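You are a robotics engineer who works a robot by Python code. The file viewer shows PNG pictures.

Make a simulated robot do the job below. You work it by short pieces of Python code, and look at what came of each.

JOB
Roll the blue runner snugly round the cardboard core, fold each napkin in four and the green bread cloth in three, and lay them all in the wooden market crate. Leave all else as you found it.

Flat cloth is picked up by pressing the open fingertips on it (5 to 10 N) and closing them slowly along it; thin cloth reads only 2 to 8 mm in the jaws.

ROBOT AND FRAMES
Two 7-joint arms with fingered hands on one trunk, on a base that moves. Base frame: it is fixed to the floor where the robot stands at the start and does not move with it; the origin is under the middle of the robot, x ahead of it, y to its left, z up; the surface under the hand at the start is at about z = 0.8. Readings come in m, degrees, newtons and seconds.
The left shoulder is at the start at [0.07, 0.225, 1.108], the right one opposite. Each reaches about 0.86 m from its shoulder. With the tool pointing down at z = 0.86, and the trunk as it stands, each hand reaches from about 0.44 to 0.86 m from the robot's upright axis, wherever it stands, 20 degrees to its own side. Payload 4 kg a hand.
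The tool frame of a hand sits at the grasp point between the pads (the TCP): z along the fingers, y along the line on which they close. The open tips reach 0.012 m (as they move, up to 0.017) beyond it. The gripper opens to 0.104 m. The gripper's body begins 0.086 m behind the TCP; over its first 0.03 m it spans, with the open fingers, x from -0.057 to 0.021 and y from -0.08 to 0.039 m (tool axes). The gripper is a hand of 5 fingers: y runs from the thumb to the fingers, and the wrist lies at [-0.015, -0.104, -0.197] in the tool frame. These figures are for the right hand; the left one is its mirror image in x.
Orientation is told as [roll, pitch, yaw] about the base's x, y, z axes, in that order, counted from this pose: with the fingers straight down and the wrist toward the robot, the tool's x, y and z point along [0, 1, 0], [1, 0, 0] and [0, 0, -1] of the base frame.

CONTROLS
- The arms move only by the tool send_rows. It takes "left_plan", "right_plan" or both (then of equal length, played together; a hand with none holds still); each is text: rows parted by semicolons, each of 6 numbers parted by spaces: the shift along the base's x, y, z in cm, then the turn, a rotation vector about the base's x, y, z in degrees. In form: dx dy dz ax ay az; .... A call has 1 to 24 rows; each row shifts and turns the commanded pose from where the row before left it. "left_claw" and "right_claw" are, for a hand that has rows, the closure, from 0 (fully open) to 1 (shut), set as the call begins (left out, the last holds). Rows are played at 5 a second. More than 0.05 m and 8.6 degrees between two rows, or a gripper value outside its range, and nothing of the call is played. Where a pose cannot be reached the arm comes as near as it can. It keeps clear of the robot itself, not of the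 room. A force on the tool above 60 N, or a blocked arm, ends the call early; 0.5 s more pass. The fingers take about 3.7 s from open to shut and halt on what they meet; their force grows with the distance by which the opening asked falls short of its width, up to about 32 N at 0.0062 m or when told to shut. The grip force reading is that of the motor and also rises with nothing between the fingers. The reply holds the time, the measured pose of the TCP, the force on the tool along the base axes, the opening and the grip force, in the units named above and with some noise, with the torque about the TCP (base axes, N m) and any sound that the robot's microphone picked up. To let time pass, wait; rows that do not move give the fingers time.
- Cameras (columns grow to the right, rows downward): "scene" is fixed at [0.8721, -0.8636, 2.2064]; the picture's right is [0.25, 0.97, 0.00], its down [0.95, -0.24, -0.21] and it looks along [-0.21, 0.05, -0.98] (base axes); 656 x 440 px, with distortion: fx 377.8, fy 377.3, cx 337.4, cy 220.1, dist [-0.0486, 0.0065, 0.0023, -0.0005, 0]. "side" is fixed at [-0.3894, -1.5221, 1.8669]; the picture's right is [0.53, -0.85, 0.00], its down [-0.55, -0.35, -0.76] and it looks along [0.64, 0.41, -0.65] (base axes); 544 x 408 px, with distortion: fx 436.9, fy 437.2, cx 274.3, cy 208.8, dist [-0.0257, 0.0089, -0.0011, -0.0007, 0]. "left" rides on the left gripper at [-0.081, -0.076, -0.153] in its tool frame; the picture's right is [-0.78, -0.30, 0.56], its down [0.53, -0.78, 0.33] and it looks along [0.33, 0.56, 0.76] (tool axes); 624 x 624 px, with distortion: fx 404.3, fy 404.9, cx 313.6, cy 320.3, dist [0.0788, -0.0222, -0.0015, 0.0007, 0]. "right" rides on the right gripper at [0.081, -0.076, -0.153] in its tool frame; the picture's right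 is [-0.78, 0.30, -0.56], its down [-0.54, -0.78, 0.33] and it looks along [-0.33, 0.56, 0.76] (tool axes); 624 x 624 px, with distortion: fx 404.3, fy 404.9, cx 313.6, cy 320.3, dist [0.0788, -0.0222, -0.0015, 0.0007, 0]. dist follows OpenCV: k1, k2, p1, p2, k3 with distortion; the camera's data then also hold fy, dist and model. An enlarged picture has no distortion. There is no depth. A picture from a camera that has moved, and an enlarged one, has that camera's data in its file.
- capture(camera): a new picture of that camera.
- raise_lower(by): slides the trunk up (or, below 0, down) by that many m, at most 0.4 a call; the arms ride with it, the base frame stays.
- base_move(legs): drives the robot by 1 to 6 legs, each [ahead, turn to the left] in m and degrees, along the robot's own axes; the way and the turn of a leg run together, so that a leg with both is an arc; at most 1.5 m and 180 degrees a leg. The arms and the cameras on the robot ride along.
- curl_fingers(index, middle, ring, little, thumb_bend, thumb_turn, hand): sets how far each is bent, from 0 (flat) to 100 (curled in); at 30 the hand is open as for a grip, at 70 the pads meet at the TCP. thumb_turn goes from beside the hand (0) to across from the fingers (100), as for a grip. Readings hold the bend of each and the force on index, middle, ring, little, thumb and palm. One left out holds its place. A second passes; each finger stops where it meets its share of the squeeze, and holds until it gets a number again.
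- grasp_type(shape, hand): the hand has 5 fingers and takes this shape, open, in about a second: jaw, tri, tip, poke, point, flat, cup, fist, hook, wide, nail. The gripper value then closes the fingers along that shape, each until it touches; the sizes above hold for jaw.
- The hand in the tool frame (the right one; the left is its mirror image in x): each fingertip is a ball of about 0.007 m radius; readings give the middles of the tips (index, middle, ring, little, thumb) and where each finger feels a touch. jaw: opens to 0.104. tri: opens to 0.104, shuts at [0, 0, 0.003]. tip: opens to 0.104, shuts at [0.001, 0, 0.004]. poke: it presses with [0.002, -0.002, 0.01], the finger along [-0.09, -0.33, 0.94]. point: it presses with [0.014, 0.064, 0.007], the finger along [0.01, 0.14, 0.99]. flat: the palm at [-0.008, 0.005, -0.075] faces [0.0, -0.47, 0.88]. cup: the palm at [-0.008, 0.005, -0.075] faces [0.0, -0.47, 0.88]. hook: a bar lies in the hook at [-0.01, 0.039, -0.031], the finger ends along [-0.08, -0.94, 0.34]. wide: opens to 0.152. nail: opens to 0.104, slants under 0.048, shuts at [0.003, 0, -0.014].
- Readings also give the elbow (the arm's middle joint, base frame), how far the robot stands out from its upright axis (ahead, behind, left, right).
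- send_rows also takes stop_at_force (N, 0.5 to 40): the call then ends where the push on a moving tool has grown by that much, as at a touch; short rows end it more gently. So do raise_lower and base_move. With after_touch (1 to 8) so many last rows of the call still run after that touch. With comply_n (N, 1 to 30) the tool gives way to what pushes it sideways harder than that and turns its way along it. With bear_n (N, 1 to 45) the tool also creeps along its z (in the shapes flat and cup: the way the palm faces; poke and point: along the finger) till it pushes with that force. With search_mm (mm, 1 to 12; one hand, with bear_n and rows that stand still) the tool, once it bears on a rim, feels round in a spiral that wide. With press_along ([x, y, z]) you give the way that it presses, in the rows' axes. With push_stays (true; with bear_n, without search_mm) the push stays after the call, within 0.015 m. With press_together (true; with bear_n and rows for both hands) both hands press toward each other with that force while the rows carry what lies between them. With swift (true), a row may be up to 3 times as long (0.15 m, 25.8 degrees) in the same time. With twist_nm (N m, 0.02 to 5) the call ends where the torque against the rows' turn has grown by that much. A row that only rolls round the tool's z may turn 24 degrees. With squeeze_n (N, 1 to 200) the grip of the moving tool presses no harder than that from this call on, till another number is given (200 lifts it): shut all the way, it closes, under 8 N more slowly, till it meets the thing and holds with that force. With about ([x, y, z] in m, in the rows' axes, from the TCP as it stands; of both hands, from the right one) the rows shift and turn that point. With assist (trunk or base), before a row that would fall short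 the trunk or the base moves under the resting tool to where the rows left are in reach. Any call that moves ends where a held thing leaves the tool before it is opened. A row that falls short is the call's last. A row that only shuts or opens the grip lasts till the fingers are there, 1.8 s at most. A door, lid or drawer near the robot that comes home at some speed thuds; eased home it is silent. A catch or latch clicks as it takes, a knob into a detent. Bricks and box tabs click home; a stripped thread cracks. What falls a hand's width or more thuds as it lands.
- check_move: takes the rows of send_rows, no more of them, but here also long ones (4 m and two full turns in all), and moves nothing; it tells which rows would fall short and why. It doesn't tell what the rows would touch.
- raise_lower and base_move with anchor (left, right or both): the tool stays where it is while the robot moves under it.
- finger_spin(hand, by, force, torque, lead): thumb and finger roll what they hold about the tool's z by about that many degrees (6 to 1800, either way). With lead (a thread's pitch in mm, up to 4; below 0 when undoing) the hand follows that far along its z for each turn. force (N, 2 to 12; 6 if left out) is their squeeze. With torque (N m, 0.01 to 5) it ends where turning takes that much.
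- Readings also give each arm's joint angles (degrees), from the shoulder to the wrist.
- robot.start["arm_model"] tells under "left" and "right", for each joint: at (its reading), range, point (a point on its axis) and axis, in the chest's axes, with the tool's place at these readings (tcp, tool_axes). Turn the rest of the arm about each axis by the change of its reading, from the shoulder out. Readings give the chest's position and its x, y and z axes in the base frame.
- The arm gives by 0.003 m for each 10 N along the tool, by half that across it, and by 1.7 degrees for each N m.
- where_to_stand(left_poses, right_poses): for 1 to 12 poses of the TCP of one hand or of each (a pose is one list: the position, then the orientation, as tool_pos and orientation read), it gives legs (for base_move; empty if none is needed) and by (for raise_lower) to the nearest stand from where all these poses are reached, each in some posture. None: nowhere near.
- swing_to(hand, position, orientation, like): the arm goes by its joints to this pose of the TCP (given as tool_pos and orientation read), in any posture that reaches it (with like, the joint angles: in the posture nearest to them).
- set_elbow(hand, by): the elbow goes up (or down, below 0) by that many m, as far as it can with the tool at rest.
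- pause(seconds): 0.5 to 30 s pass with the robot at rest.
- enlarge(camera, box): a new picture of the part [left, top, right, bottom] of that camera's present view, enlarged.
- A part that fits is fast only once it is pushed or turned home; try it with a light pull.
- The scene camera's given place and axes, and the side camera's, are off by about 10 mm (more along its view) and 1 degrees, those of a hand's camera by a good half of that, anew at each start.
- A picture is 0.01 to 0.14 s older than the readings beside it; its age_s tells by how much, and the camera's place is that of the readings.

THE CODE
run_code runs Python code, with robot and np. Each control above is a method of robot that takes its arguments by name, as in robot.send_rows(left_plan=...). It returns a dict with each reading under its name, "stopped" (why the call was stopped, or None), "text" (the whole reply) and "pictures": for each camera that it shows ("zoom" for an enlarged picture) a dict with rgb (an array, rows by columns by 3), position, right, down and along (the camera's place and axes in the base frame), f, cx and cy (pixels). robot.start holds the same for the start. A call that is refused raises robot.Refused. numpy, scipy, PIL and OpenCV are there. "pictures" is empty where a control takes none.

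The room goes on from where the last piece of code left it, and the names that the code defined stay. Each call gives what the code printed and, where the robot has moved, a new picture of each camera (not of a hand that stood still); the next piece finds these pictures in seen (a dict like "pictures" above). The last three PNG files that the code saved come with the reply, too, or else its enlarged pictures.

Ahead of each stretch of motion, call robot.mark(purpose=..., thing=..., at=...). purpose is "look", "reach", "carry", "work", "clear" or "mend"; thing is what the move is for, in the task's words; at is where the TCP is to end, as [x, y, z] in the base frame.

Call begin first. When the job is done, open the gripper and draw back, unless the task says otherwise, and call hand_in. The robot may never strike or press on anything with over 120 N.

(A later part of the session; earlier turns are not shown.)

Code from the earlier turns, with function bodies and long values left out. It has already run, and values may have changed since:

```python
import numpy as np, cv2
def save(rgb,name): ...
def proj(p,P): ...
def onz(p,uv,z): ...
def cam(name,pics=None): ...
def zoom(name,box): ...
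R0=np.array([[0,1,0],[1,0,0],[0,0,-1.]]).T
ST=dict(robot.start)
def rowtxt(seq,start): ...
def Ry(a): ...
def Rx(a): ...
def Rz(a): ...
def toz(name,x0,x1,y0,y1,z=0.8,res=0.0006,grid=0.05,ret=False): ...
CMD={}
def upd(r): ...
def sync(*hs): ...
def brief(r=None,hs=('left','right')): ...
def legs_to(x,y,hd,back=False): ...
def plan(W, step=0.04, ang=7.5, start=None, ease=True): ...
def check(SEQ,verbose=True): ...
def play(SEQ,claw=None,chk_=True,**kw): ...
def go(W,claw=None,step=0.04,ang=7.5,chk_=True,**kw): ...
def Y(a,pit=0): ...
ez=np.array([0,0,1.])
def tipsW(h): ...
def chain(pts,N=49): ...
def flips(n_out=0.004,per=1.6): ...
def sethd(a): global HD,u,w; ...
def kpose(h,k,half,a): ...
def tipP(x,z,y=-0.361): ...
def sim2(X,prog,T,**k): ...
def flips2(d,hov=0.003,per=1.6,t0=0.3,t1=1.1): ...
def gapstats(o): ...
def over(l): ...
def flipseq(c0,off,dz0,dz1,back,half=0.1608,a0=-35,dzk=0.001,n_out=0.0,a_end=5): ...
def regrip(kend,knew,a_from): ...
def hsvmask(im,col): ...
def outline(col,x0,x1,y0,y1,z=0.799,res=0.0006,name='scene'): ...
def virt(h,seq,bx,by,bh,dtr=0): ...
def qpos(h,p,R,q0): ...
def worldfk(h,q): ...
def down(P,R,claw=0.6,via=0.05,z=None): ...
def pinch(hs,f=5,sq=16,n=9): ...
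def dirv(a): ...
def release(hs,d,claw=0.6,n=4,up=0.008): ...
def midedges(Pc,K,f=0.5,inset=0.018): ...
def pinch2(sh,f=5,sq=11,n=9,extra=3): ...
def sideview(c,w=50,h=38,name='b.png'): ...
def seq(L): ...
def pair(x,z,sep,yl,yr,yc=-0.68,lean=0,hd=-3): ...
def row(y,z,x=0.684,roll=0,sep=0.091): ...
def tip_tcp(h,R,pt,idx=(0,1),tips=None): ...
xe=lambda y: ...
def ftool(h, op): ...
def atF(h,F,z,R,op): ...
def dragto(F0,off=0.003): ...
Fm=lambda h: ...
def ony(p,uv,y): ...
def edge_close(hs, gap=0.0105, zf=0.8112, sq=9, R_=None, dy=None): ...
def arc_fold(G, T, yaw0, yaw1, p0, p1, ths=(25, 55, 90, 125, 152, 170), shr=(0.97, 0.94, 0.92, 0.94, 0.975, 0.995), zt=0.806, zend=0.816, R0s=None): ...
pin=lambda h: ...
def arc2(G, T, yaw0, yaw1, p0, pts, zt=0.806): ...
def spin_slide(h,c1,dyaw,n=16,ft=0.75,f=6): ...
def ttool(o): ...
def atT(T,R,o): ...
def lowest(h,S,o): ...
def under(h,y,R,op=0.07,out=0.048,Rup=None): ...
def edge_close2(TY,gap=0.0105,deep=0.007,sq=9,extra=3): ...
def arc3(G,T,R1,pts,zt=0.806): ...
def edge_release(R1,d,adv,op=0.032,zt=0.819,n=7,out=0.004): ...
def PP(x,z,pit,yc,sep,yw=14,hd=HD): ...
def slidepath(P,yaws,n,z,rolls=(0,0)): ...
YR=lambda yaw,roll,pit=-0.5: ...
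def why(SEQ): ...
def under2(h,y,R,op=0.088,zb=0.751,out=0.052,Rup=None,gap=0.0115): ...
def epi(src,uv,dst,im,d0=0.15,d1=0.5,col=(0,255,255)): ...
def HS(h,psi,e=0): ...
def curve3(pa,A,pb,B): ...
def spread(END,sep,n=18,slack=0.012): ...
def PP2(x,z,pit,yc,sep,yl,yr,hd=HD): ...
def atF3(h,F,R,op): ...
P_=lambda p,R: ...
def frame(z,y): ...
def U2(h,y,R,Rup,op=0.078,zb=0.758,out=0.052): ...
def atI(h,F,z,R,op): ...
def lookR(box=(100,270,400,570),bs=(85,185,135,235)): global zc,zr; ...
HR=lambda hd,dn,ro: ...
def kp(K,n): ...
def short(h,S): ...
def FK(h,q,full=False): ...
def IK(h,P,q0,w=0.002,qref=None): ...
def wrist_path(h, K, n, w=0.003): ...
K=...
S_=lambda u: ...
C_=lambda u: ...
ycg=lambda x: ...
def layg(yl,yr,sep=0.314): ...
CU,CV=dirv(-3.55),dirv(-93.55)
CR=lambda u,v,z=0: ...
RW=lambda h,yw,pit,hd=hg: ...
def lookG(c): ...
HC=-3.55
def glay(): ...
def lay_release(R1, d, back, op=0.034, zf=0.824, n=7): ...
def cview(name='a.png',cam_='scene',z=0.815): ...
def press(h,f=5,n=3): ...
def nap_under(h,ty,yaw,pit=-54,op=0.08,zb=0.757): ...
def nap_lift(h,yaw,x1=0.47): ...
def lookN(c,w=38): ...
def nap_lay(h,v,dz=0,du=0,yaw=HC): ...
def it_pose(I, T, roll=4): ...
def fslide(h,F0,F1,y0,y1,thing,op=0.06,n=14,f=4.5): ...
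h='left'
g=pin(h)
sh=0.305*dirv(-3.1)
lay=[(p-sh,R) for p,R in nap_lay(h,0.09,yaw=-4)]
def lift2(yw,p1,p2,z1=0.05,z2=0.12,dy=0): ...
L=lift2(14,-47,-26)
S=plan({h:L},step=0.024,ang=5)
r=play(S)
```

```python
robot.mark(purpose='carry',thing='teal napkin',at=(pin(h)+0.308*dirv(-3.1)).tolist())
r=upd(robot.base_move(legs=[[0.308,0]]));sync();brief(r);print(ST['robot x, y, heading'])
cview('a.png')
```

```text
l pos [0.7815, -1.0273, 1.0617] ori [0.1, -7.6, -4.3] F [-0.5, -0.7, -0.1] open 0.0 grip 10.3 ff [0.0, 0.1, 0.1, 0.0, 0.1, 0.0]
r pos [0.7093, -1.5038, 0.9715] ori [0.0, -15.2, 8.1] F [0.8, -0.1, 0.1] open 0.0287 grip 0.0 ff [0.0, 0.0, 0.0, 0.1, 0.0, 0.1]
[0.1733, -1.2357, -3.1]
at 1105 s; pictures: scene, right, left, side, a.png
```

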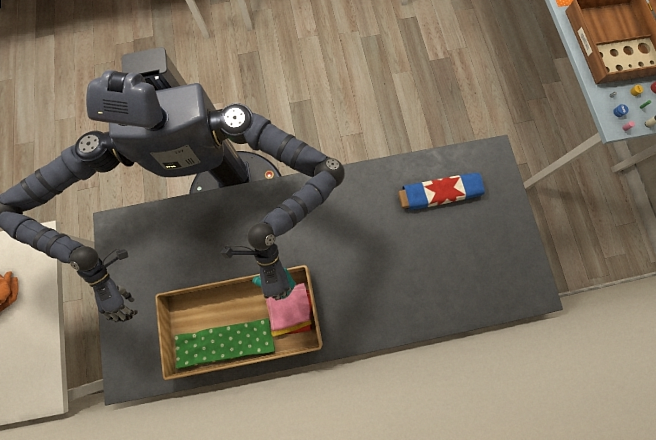

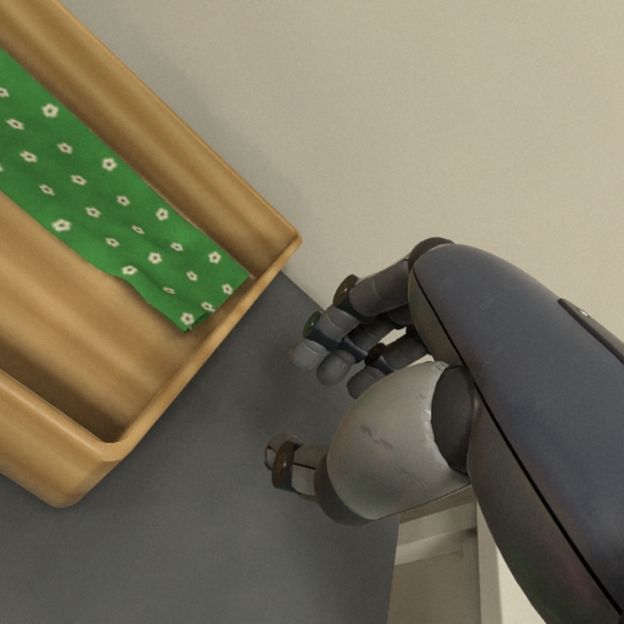

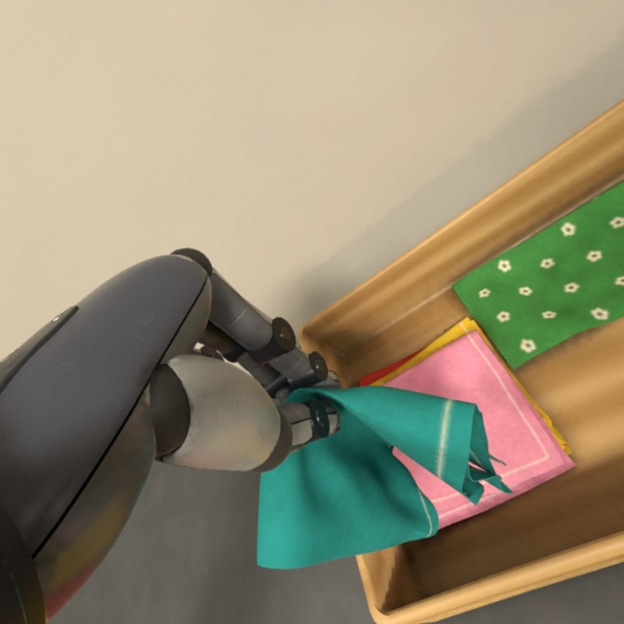

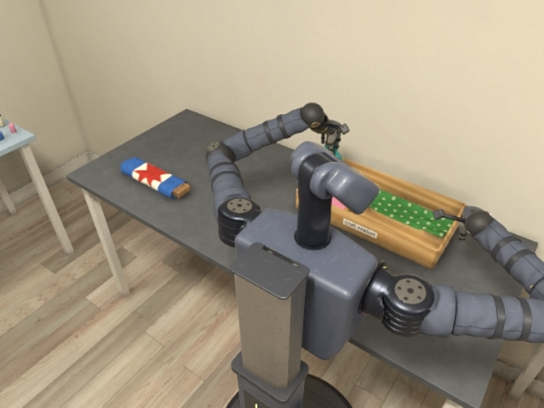

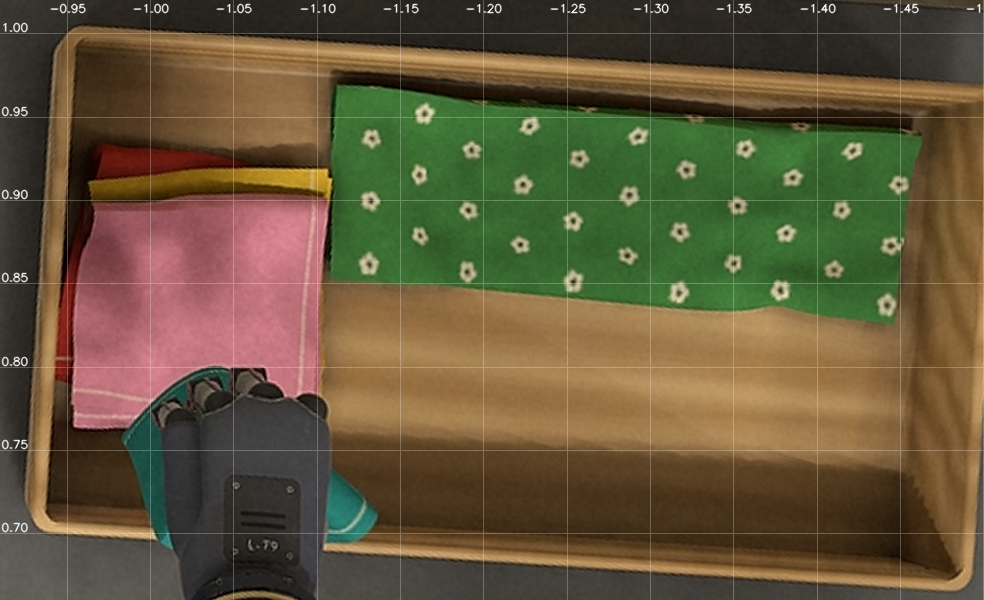

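```python
NL=[(0.058,1.01,-4),(0.040,0.976,0),(0.036,0.956,2),(0.056,0.926,6),(0.095,0.890,10),(0.135,0.862,13),(0.168,0.849,14)]
Wp=nap_lay(h,0.09,yaw=-3)
robot.mark(purpose='carry',thing='teal napkin',at=Wp[-1][0].tolist())
print(check(plan({h:Wp},step=0.018,ang=4)))
r=go({h:Wp[:3]},step=0.02,ang=4);brief(r,[h])
cview('a.png')
```

```text
True
l pos [0.7516, -1.0272, 0.9584] ori [0.1, 2.2, -2.9] F [0.5, 1.6, 0.1] open 0.0 grip 10.3 ff [0.0, 0.0, 0.0, 0.0, 0.1, 0.0]
   left joints allow a turn about the tool's z of : [190.0, -150.0]
at 1107 s; pictures: scene, left, side, a.png
```

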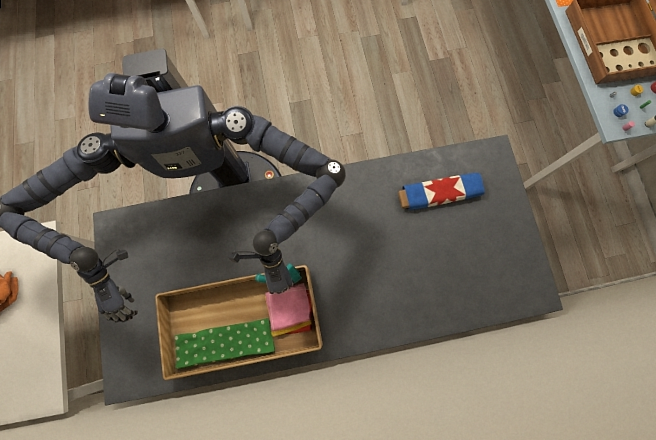

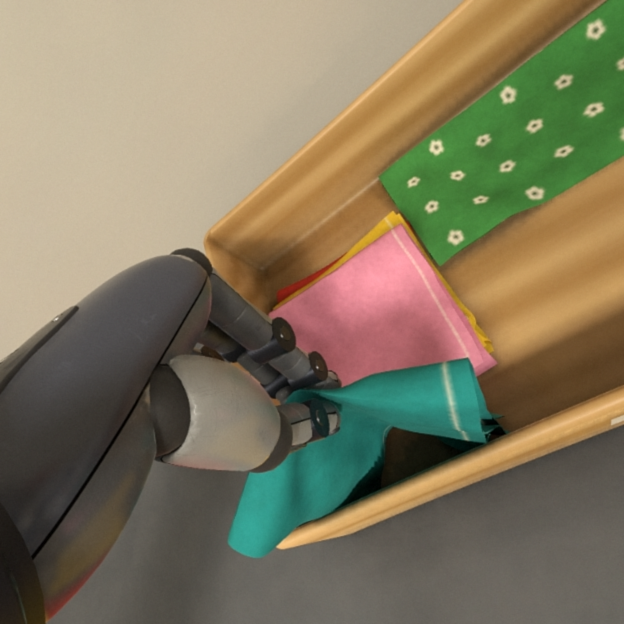

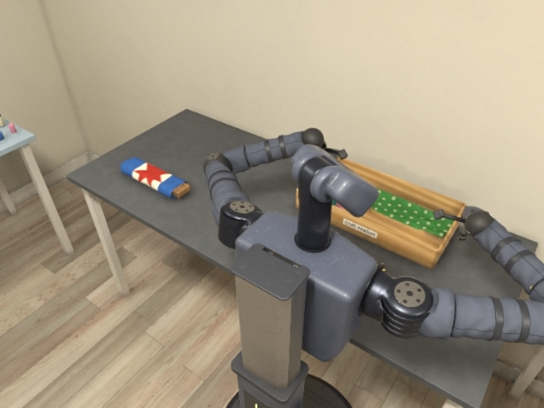

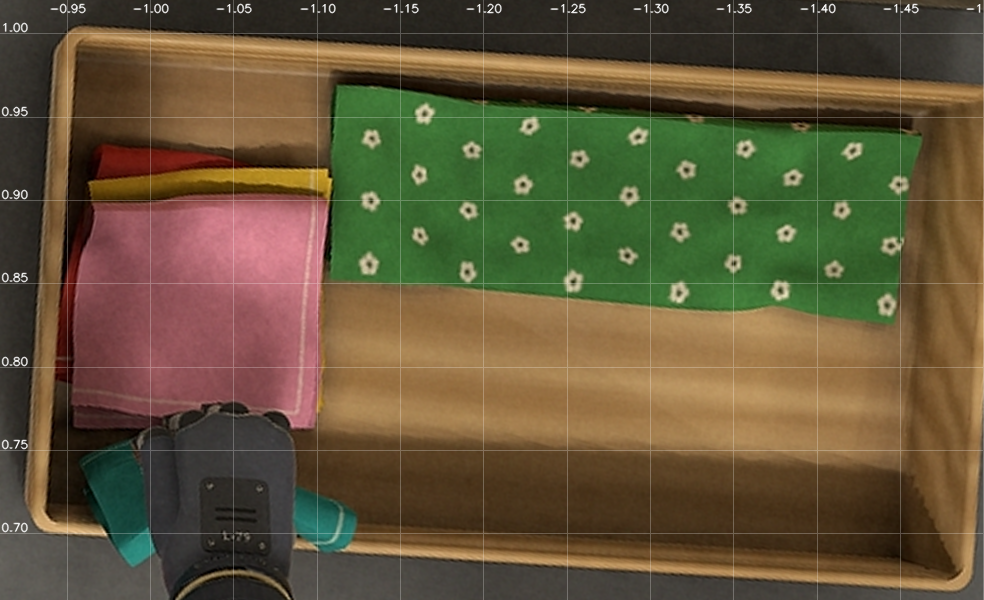

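```python
NL=[(0.058,1.01,-4),(0.040,0.976,0),(0.036,0.956,2),(0.060,0.928,6),(0.098,0.892,10),(0.136,0.863,13),(0.168,0.849,14)]
Wp=nap_lay(h,0.09,yaw=-3)
r=go({h:Wp[3:]},step=0.016,ang=4);brief(r,[h])
cview('a.png')
```

```text
l pos [0.8843, -1.0354, 0.8515] ori [0.1, 14.0, -3.1] F [0.8, 0.7, -0.9] open 0.0 grip 9.6 ff [0.1, 0.0, 0.0, 0.0, 0.1, 0.0]
   left joints allow a turn about the tool's z of : [50.0, -70.0]
at 1110 s; pictures: scene, left, side, a.png
```

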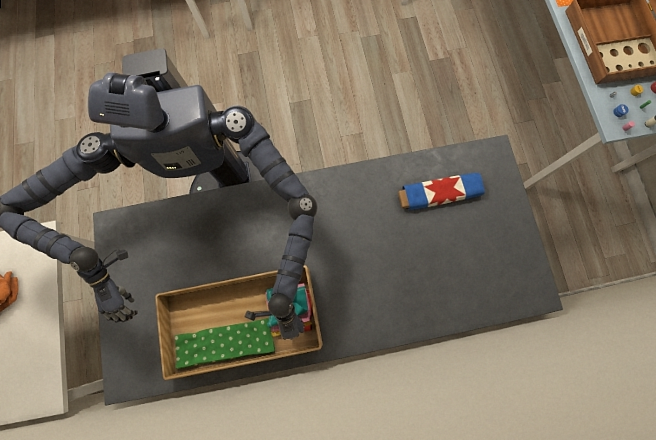

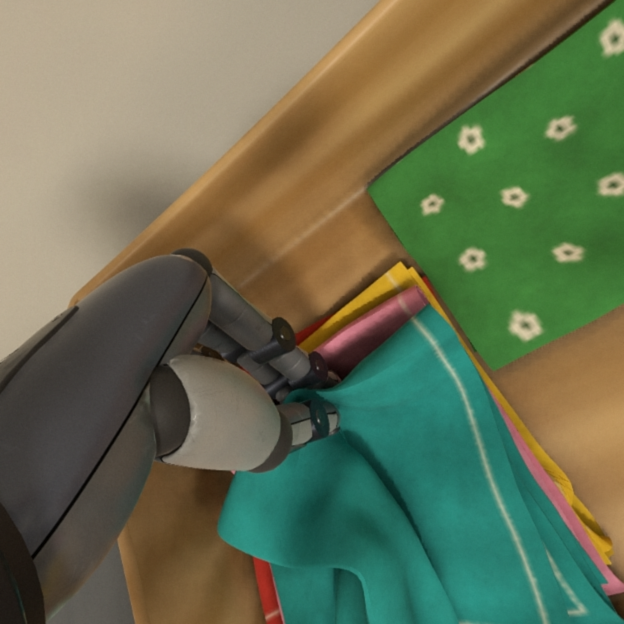

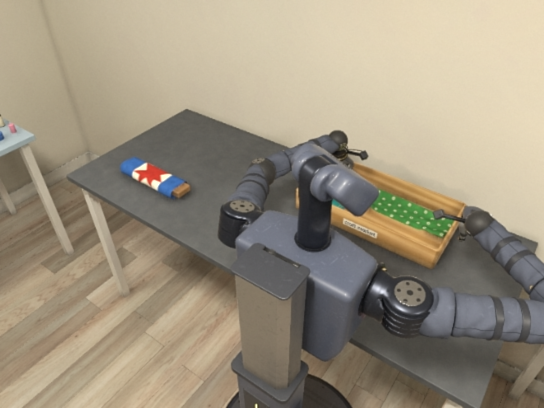

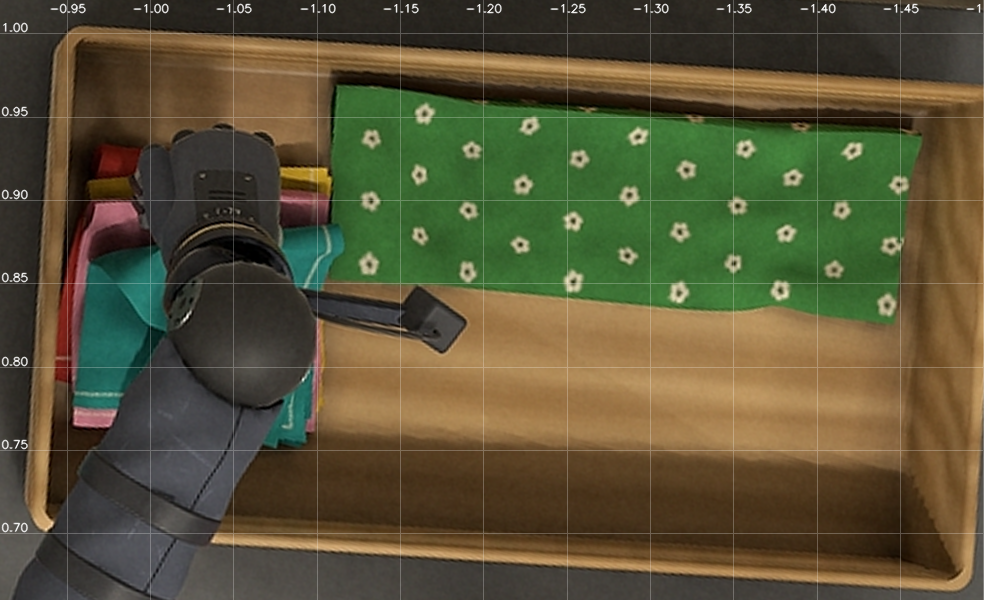

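```python
p=cam('scene');uv=proj(p,[[0.84,-1.02,0.83]])[0];w=30
pz=zoom('scene',[uv[0]-w,uv[1]-w,uv[0]+w,uv[1]+w]);save(pz['rgb'],'a.png')
pl=zoom('left',[180,330,624,624]);save(pl['rgb'],'b.png')
pr=cam('right');print(proj(pr,[[0.84,-1.02,0.83]]))
print(tipsW(h).round(3))
```

```text
[[-10000. -10000.]]
[[ 0.886 -1.042  0.846]
 [ 0.886 -1.025  0.846]
 [ 0.885 -1.008  0.85 ]
 [ 0.891 -0.992  0.863]
 [ 0.874 -1.034  0.85 ]]
at 1110 s; pictures: a.png, b.png
```

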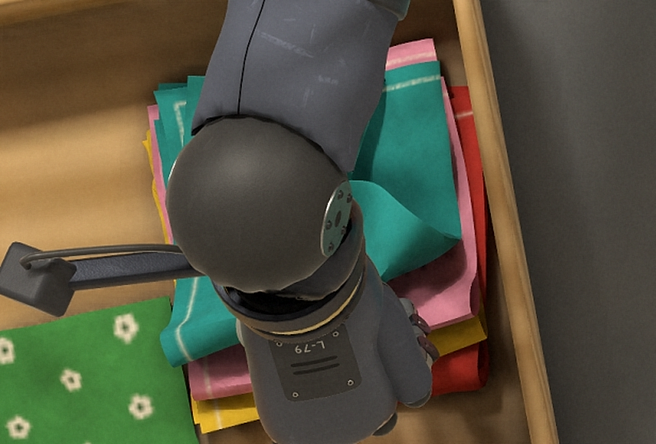

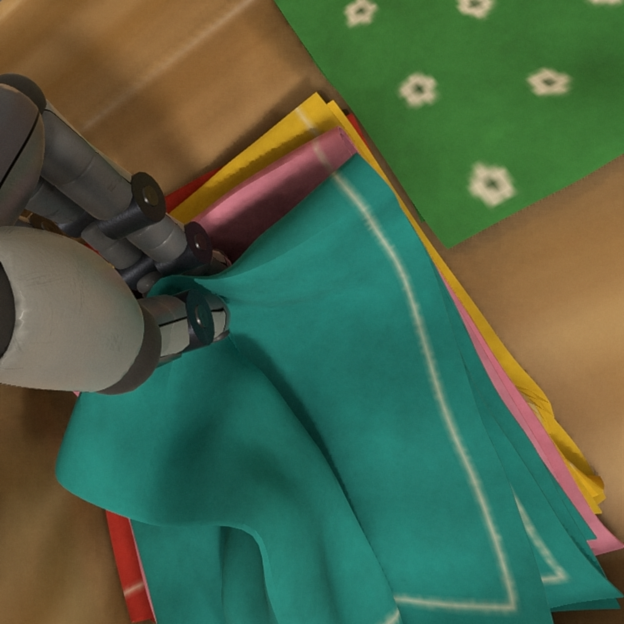

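```python
robot.mark(purpose='clear',thing='teal napkin',at=CR(0.21,0.09,0.85).tolist())
r=edge_release({h:Y(-3,1)},CU,{h:0.031},op=0.024,zt=0.843,n=7,out=0);brief(r,[h]);print(tipsW(h).round(3))
pz=zoom('scene',[uv[0]-w,uv[1]-w,uv[0]+w,uv[1]+w]);save(pz['rgb'],'a.png')
```

```text
l pos [0.9266, -1.0382, 0.8453] ori [-0.2, 1.4, -3.3] F [0.4, -0.6, -0.2] open 0.0241 grip 0.1 ff [0.0, 0.0, 0.0, 0.0, 0.0, 0.1]
   left joints allow a turn about the tool's z of : [50.0, -70.0]
[[ 0.946 -1.046  0.841]
 [ 0.946 -1.028  0.841]
 [ 0.948 -1.011  0.844]
 [ 0.951 -0.996  0.856]
 [ 0.907 -1.037  0.842]]
at 1112 s; pictures: scene, left, side, a.png
```

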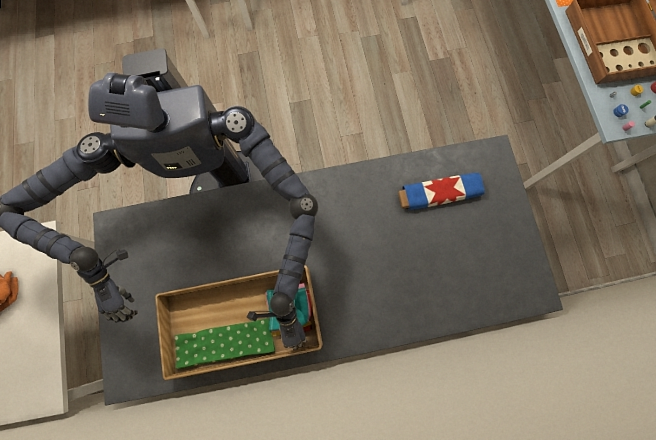

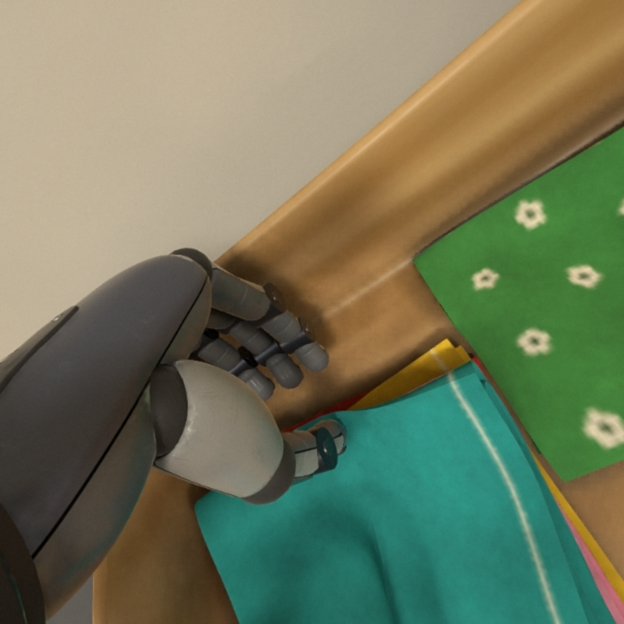

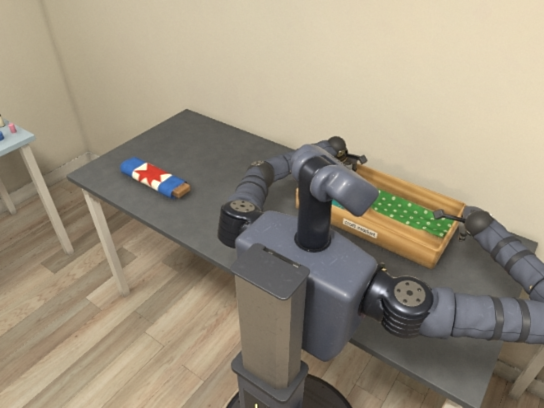

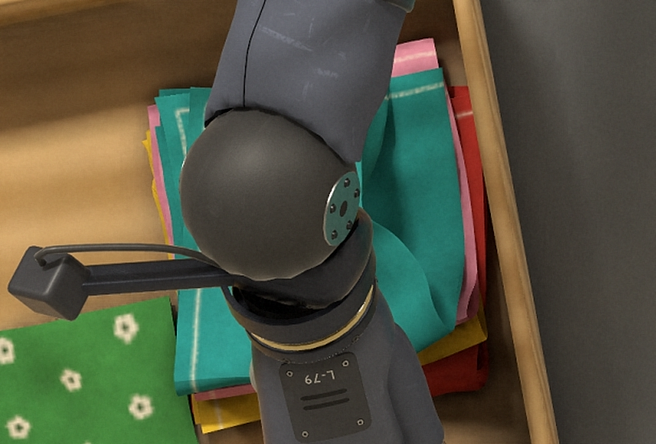

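```python
p,R=CMD[h]
Wq=[(p+[-0.002,0,0.03],R),(p+[-0.03,-0.01,0.075],Y(-3,3)),(np.array([0.80,-1.07,0.925]),Y(-3,8))]
robot.mark(purpose='clear',thing='teal napkin',at=Wq[-1][0].tolist())
r=go({h:Wq},step=0.025,ang=6);brief(r,[h])
pz=zoom('scene',[uv[0]-w,uv[1]-w,uv[0]+w,uv[1]+w]);save(pz['rgb'],'a.png')
pl=cam('left')
```

```text
l pos [0.8016, -1.0699, 0.9241] ori [-0.1, 8.1, -2.9] F [-0.8, 0.8, 0.1] open 0.0241 grip 0.0 ff [0.1, 0.0, 0.0, 0.0, 0.0, 0.0]
   left joints allow a turn about the tool's z of : [110.0, -120.0]
at 1115 s; pictures: scene, left, side, a.png
```

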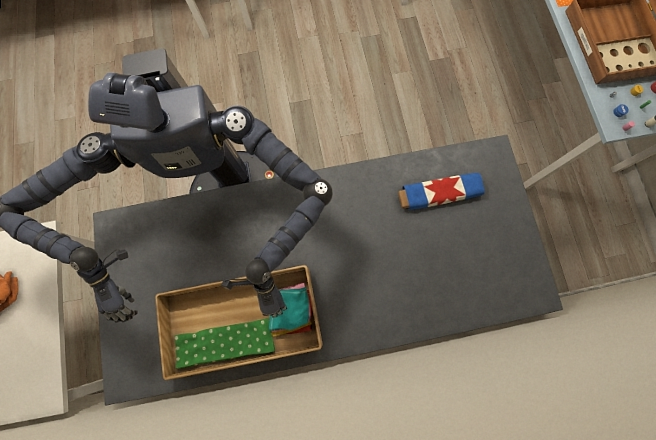

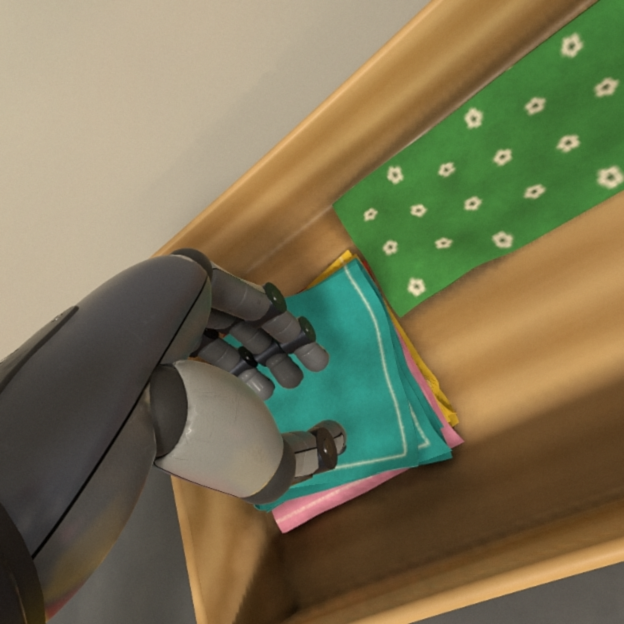

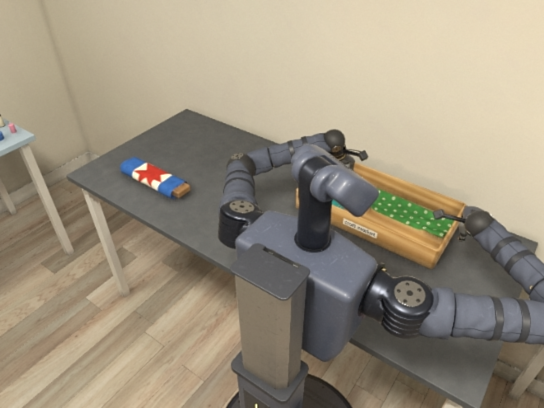

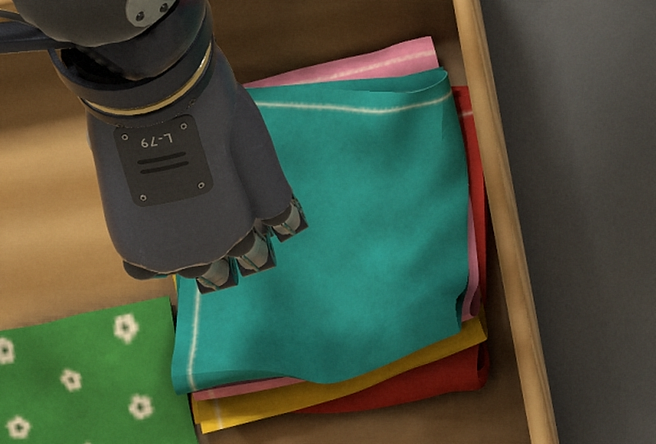

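```python
im=toz('scene',0.44,0.70,-0.58,-0.14,z=0.825,res=0.0005);save(im,'a.png')
p=cam('side');uv=proj(p,[[0.563,-0.356,0.82]])[0];ww=48
save(zoom('side',[uv[0]-ww,uv[1]-ww*0.75,uv[0]+ww,uv[1]+ww*0.75])['rgb'],'b.png')
p=cam('side');uv=proj(p,[[0.563,-0.50,0.82]])[0];ww=22
save(zoom('side',[uv[0]-ww,uv[1]-ww*0.75,uv[0]+ww,uv[1]+ww*0.75])['rgb'],'c.png')
print(K)
```

```text
[[0, np.float64(0.38317493189077056), np.float64(-1.4486033952577257), np.float64(1.3777380559171217), -120, 35, 0], [0.2, np.float64(0.4532699727563082), np.float64(-1.4134413581030902), np.float64(1.2950952223668488), -30, 12, 55], [0.35, np.float64(0.5), np.float64(-1.39), np.float64(1.24), -20, -21.0, 130], [0.5, np.float64(0.5), np.float64(-1.39), np.float64(1.24), -37.5, -30, 205], [0.65, np.float64(0.5), np.float64(-1.39), np.float64(1.24), -55, -30, 280], [0.8, np.float64(0.5), np.float64(-1.39), np.float64(1.24), -48, -8, 345], [0.9, 0.53, -1.37, 1.255, -45, 15, 358], [1, 0.56, -1.35, 1.27, -25, 47, 360]]
at 1115 s; pictures: a.png, b.png, c.png
```

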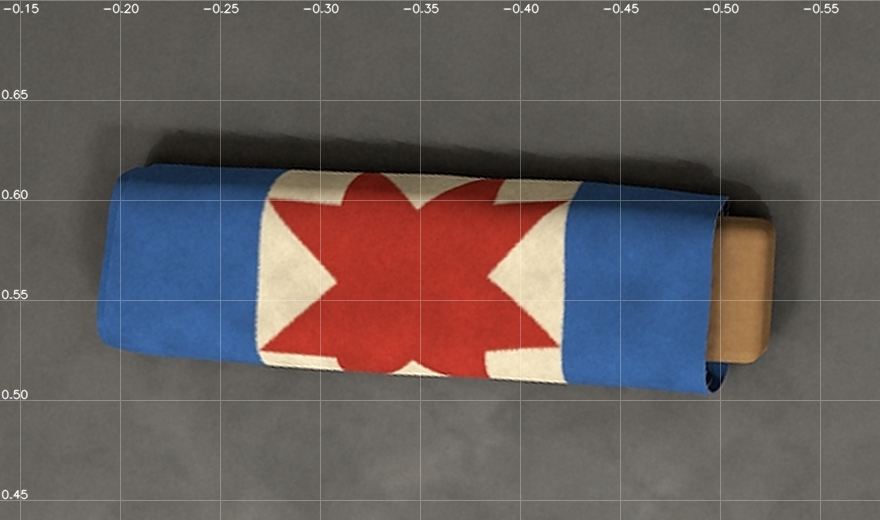

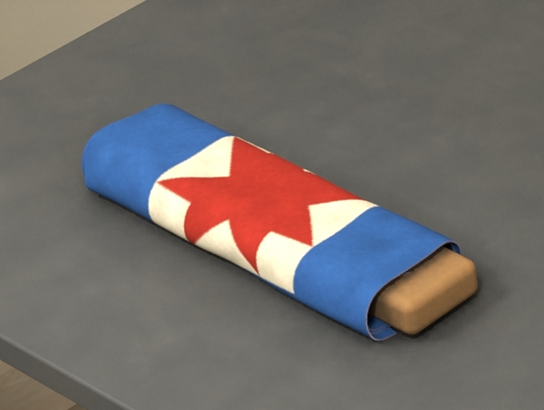

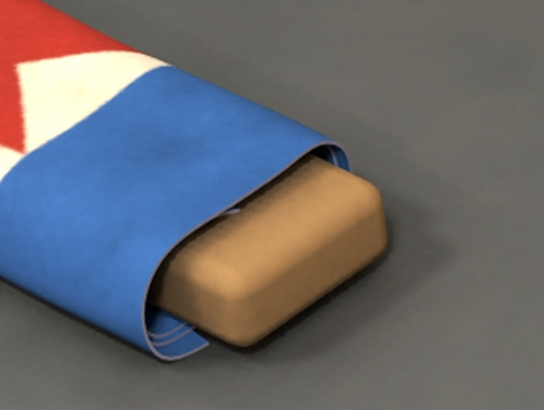

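```python
RC=np.array([0.5615,-0.352,0.822]);RH=-3.2
Rg=Y(RH,0)
TG=CR(0.085,0.343,0.829);print(TG)
gr=[(RC+[0,-0.15,0.13],Rg),(RC+[0,0,0.09],Rg),(RC,Rg),(RC+[0,0,0.15],Rg)]
pl_=[(np.array([0.70,-1.0,0.99]),Y(HC,0)),(TG+[0.04,0,0.13],Y(HC,0)),(TG+[0.045,0,0.035],Y(HC,0)),(TG,Y(HC,0)),(TG+[0,0,0.12],Y(HC,0))]
for by in (-1.12,-1.07,-1.02,-0.95):
    print(by,'grasp',[(hd,virt('left',gr,0.17,by,hd)[:28]) for hd in (-20,-3,15,35,55)])
    print('    place',[(hd,virt('left',pl_,0.17,by,hd)[:28]) for hd in (15,-3,-12,-20,-35)])
print(ST['stands out'],ST['trunk travel left (down, up)'],ST['chest position'])
```

```text
[ 0.7816 -1.2826  0.829 ]
-1.12 grasp [(-20, 'ok'), (-3, 'ok'), (15, 'ok'), (35, 'row 2, 3, 4 (row 2: joint 4 '), (55, 'row 2, 3, 4 (row 2: the arm ')]
    place [(15, 'row 2, 3, 4, 5 (row 2: the a'), (-3, 'ok'), (-12, 'ok'), (-20, 'ok'), (-35, 'ok')]
-1.07 grasp [(-20, 'ok'), (-3, 'ok'), (15, 'ok'), (35, 'ok'), (55, 'row 2, 3, 4 (row 2: the arm ')]
    place [(15, 'row 2, 3, 4, 5 (row 2: the a'), (-3, 'row 2, 3 (row 2: the arm wou'), (-12, 'ok'), (-20, 'ok'), (-35, 'ok')]
-1.02 grasp [(-20, 'ok'), (-3, 'ok'), (15, 'ok'), (35, 'ok'), (55, 'row 2, 3, 4 (row 2: the arm ')]
    place [(15, 'row 2, 3, 4, 5 (row 2: the a'), (-3, 'row 2, 3, 4, 5 (row 2: the a'), (-12, 'ok'), (-20, 'ok'), (-35, 'ok')]
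-0.95 grasp [(-20, 'ok'), (-3, 'ok'), (15, 'ok'), (35, 'ok'), (55, 'ok')]
    place [(15, 'row 2, 3, 4, 5 (row 2: the a'), (-3, 'row 2, 3, 4, 5 (row 2: joint'), (-12, 'row 2, 3, 4, 5 (row 2: the a'), (-20, 'row 2, 3, 4 (row 2: the arm '), (-35, 'ok')]
[0.68, 0.27, 0.5, 0.59] [-0.614, 0.326] [0.1737, -1.2352, 1.1188]
at 1115 s; pictures: scene, side
```

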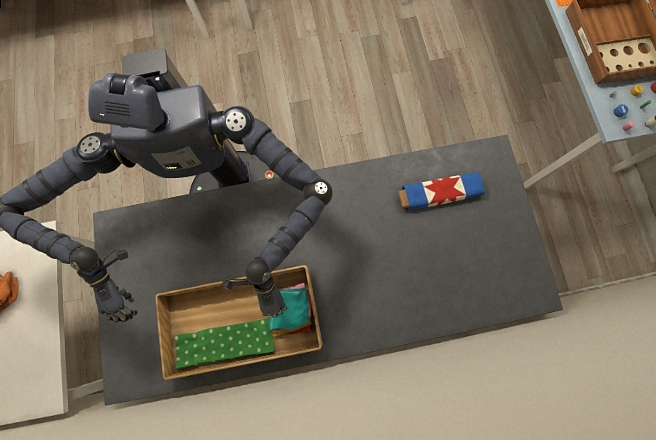

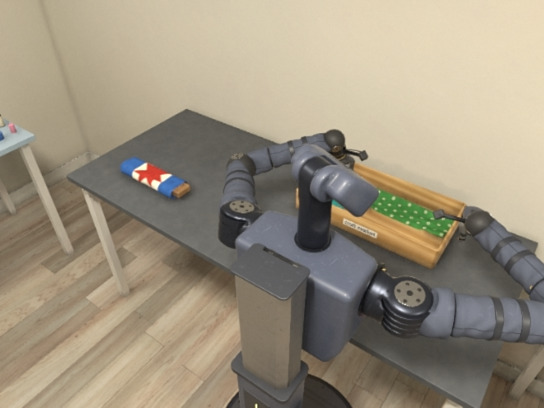

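```python
bx,by,bh=ST['robot x, y, heading']
for y_ in (by,-1.20,-1.17,-1.14):
    print(y_,[(hd,virt('left',gr,bx,y_,hd)[:75]) for hd in (-20,-10,-3)])
def grl(lean,pit=0):
    R=Rz(RH)@Rx(lean)@Ry(pit)@R0
    return [(RC+[0,-0.15,0.13],R),(RC+[0,-0.02,0.08],R),(RC,R),(RC+[0,-0.03,0.12],R)]
for ln in (5,10,15,20): print(ln,virt('left',grl(ln),bx,by,bh)[:90], (grl(ln)[0][1]@np.array([0.015,-0.104,-0.197])).round(3))
```

```text
-1.2357 [(-20, 'row 2, 3, 4 (row 2: the arm is stretched; short by 0.095 m and 0.0 degrees;'), (-10, 'row 2, 3, 4 (row 2: the arm is stretched; short by 0.082 m and 0.0 degrees;'), (-3, 'row 2, 3, 4 (row 2: the arm is stretched; short by 0.08 m and 0.0 degrees; ')]
-1.2 [(-20, 'row 2, 3, 4 (row 2: the arm is stretched; short by 0.058 m and 0.0 degrees;'), (-10, 'row 2, 3, 4 (row 2: the arm is stretched; short by 0.045 m and 0.0 degrees;'), (-3, 'row 2, 3, 4 (row 2: the arm is stretched; short by 0.042 m and 0.0 degrees;')]
-1.17 [(-20, 'row 2, 3, 4 (row 2: the arm is stretched; short by 0.027 m and 0.0 degrees;'), (-10, 'row 2, 3, 4 (row 2: the arm is stretched; short by 0.014 m and 0.0 degrees;'), (-3, 'row 2, 3, 4 (row 2: the arm is stretched; short by 0.011 m and 0.0 degrees;')]
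-1.14 [(-20, 'row 3 (row 3: the arm is stretched; short by 0.024 m and 0.0 degrees; anoth'), (-10, 'ok'), (-3, 'ok')]
5 row 2, 3, 4 (row 2: the arm is stretched; short by 0.042 m and 0.0 degrees; no c [-0.104  0.004  0.198]
10 row 2, 3, 4 (row 2: the arm is stretched; short by 0.023 m and 0.0 degrees; no c [-0.105 -0.014  0.197]
15 row 2, 3, 4 (row 2: the arm is stretched; short by 0.005 m and 0.0 degrees; anot [-0.106 -0.031  0.194]
20 row 3 (row 3: the arm is stretched; short by 0.039 m and 0.0 degrees; another po [-0.107 -0.047  0.19 ]
at 1115 s; pictures: scene, side
```

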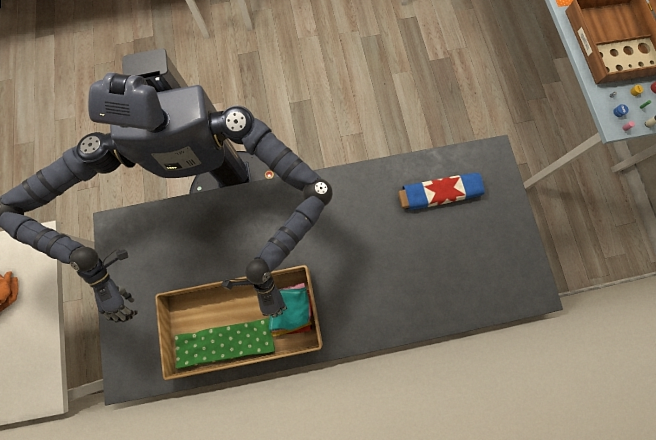

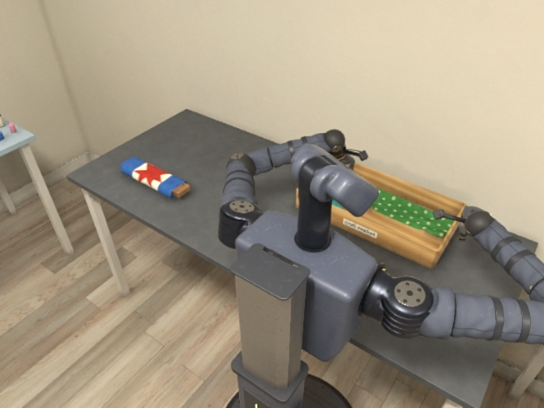

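```python
for y_,hd in ((-1.10,-12),(-1.085,-12),(-1.085,-15),(-1.07,-15)):
    g2=[(p+[0.005,0.025,0],R) for p,R in gr];p2=[(p+[0.015,-0.02,0],R) for p,R in pl_]
    print(y_,hd,virt('left',g2,0.173,y_,hd)[:60],'|',virt('left',p2,0.173,y_,hd)[:60])
print(ST['right_elbow'],ST['left_elbow'],legs_to(0.173,-1.08,-14))
```

```text
-1.1 -12 ok | ok
-1.085 -12 ok | ok
-1.085 -15 ok | ok
-1.07 -15 ok | ok
[0.353, -1.771, 1.134] [0.523, -0.827, 1.065] [[0, 93.17359762106685], [0.15570012845209855, 0], [0, -104.07359762106682]]
at 1115 s; pictures: scene, side
```

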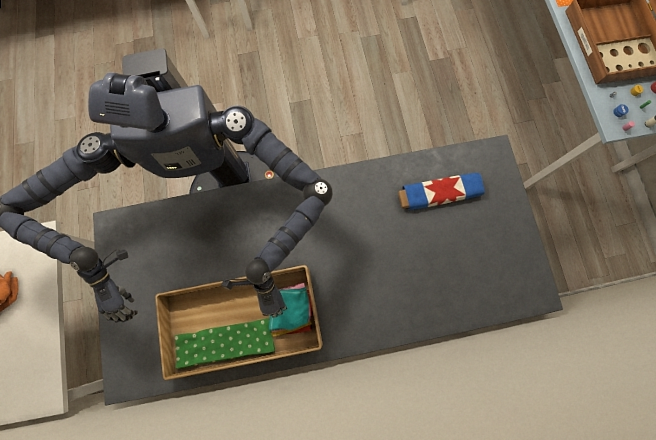

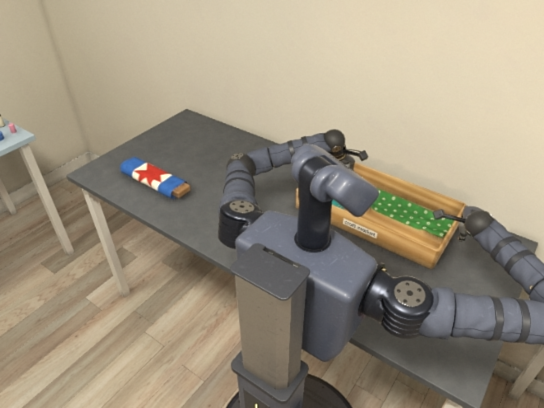

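```python
ps=cam('side');pc=cam('scene')
bx,by,bh=ST['robot x, y, heading']
im=cv2.resize(ps['rgb'],None,fx=2,fy=2,interpolation=cv2.INTER_CUBIC).copy()
Q=Rz(bh)
for hw,col in ((0.08,(0,255,0)),(0.12,(255,255,0))):
  for z in (0.80,):
    pts=[np.array([bx,by,0])+Q@np.array([a,b,z]) for a,b in ((-0.27,hw),(-0.27,-hw),(-0.05,-hw),(-0.05,hw))]
    cv2.polylines(im,[np.int32(proj(ps,pts)*2)],True,col,1)
pts=[[xe(y),y,0.799] for y in (-1.7,-0.3)];cv2.polylines(im,[np.int32(proj(ps,pts)*2)],False,(255,0,0),1)
save(im,'a.png')
save(zoom('scene',[80,30,260,170])['rgb'],'b.png')
```

```text
at 1115 s; pictures: a.png, b.png
```

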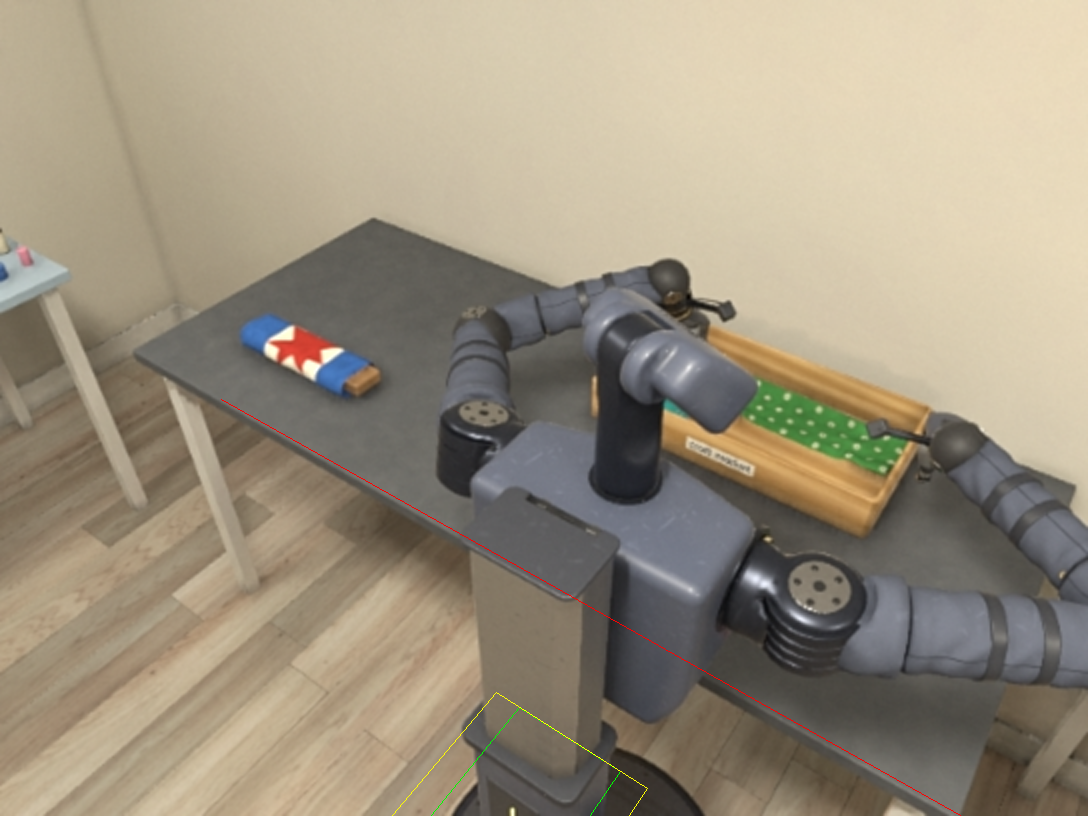

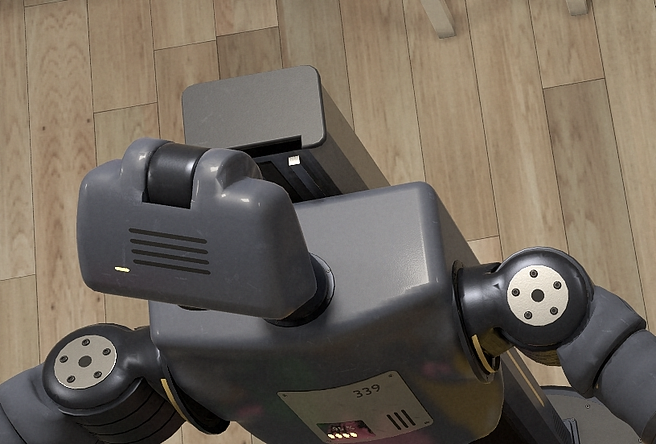

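```python
top=onz(ps,[(700/2,598/2)],1.19)[0];print(top)
for z in (0.8,0.85,0.9,0.95): print(z,proj(ps,[[top[0],top[1],z]])*2)
```

```text
[ 0.1263 -1.373   1.19  ]
0.8 [[664.7638 790.1458]]
0.85 [[668.3445 770.7328]]
0.9 [[672.1513 750.0679]]
0.95 [[676.2061 728.0272]]
at 1115 s; pictures: none, as the robot has not moved
```

```python
robot.mark(purpose='reach',thing='blue runner',at=RC.tolist())
r=upd(robot.base_move(legs=legs_to(0.17,-1.085,-12)));sync();brief(r);print(ST['robot x, y, heading'])
print(check(plan({h:gr})))
cview('a.png')
```

```text
l pos [0.8157, -1.0223, 0.9236] ori [-0.1, 8.1, -12.0] F [1.1, -0.1, 0.2] open 0.0241 grip 0.0 ff [0.0, 0.0, 0.0, 0.0, 0.0, 0.0]
r pos [0.6573, -1.4368, 0.9704] ori [0.0, -15.1, -1.0] F [-0.6, -1.0, 0.5] open 0.0287 grip 0.0 ff [0.0, 0.0, 0.0, 0.0, 0.0, 0.0]
[0.1663, -1.0845, -12.4]
True
at 1125 s; pictures: scene, right, left, side, a.png
```

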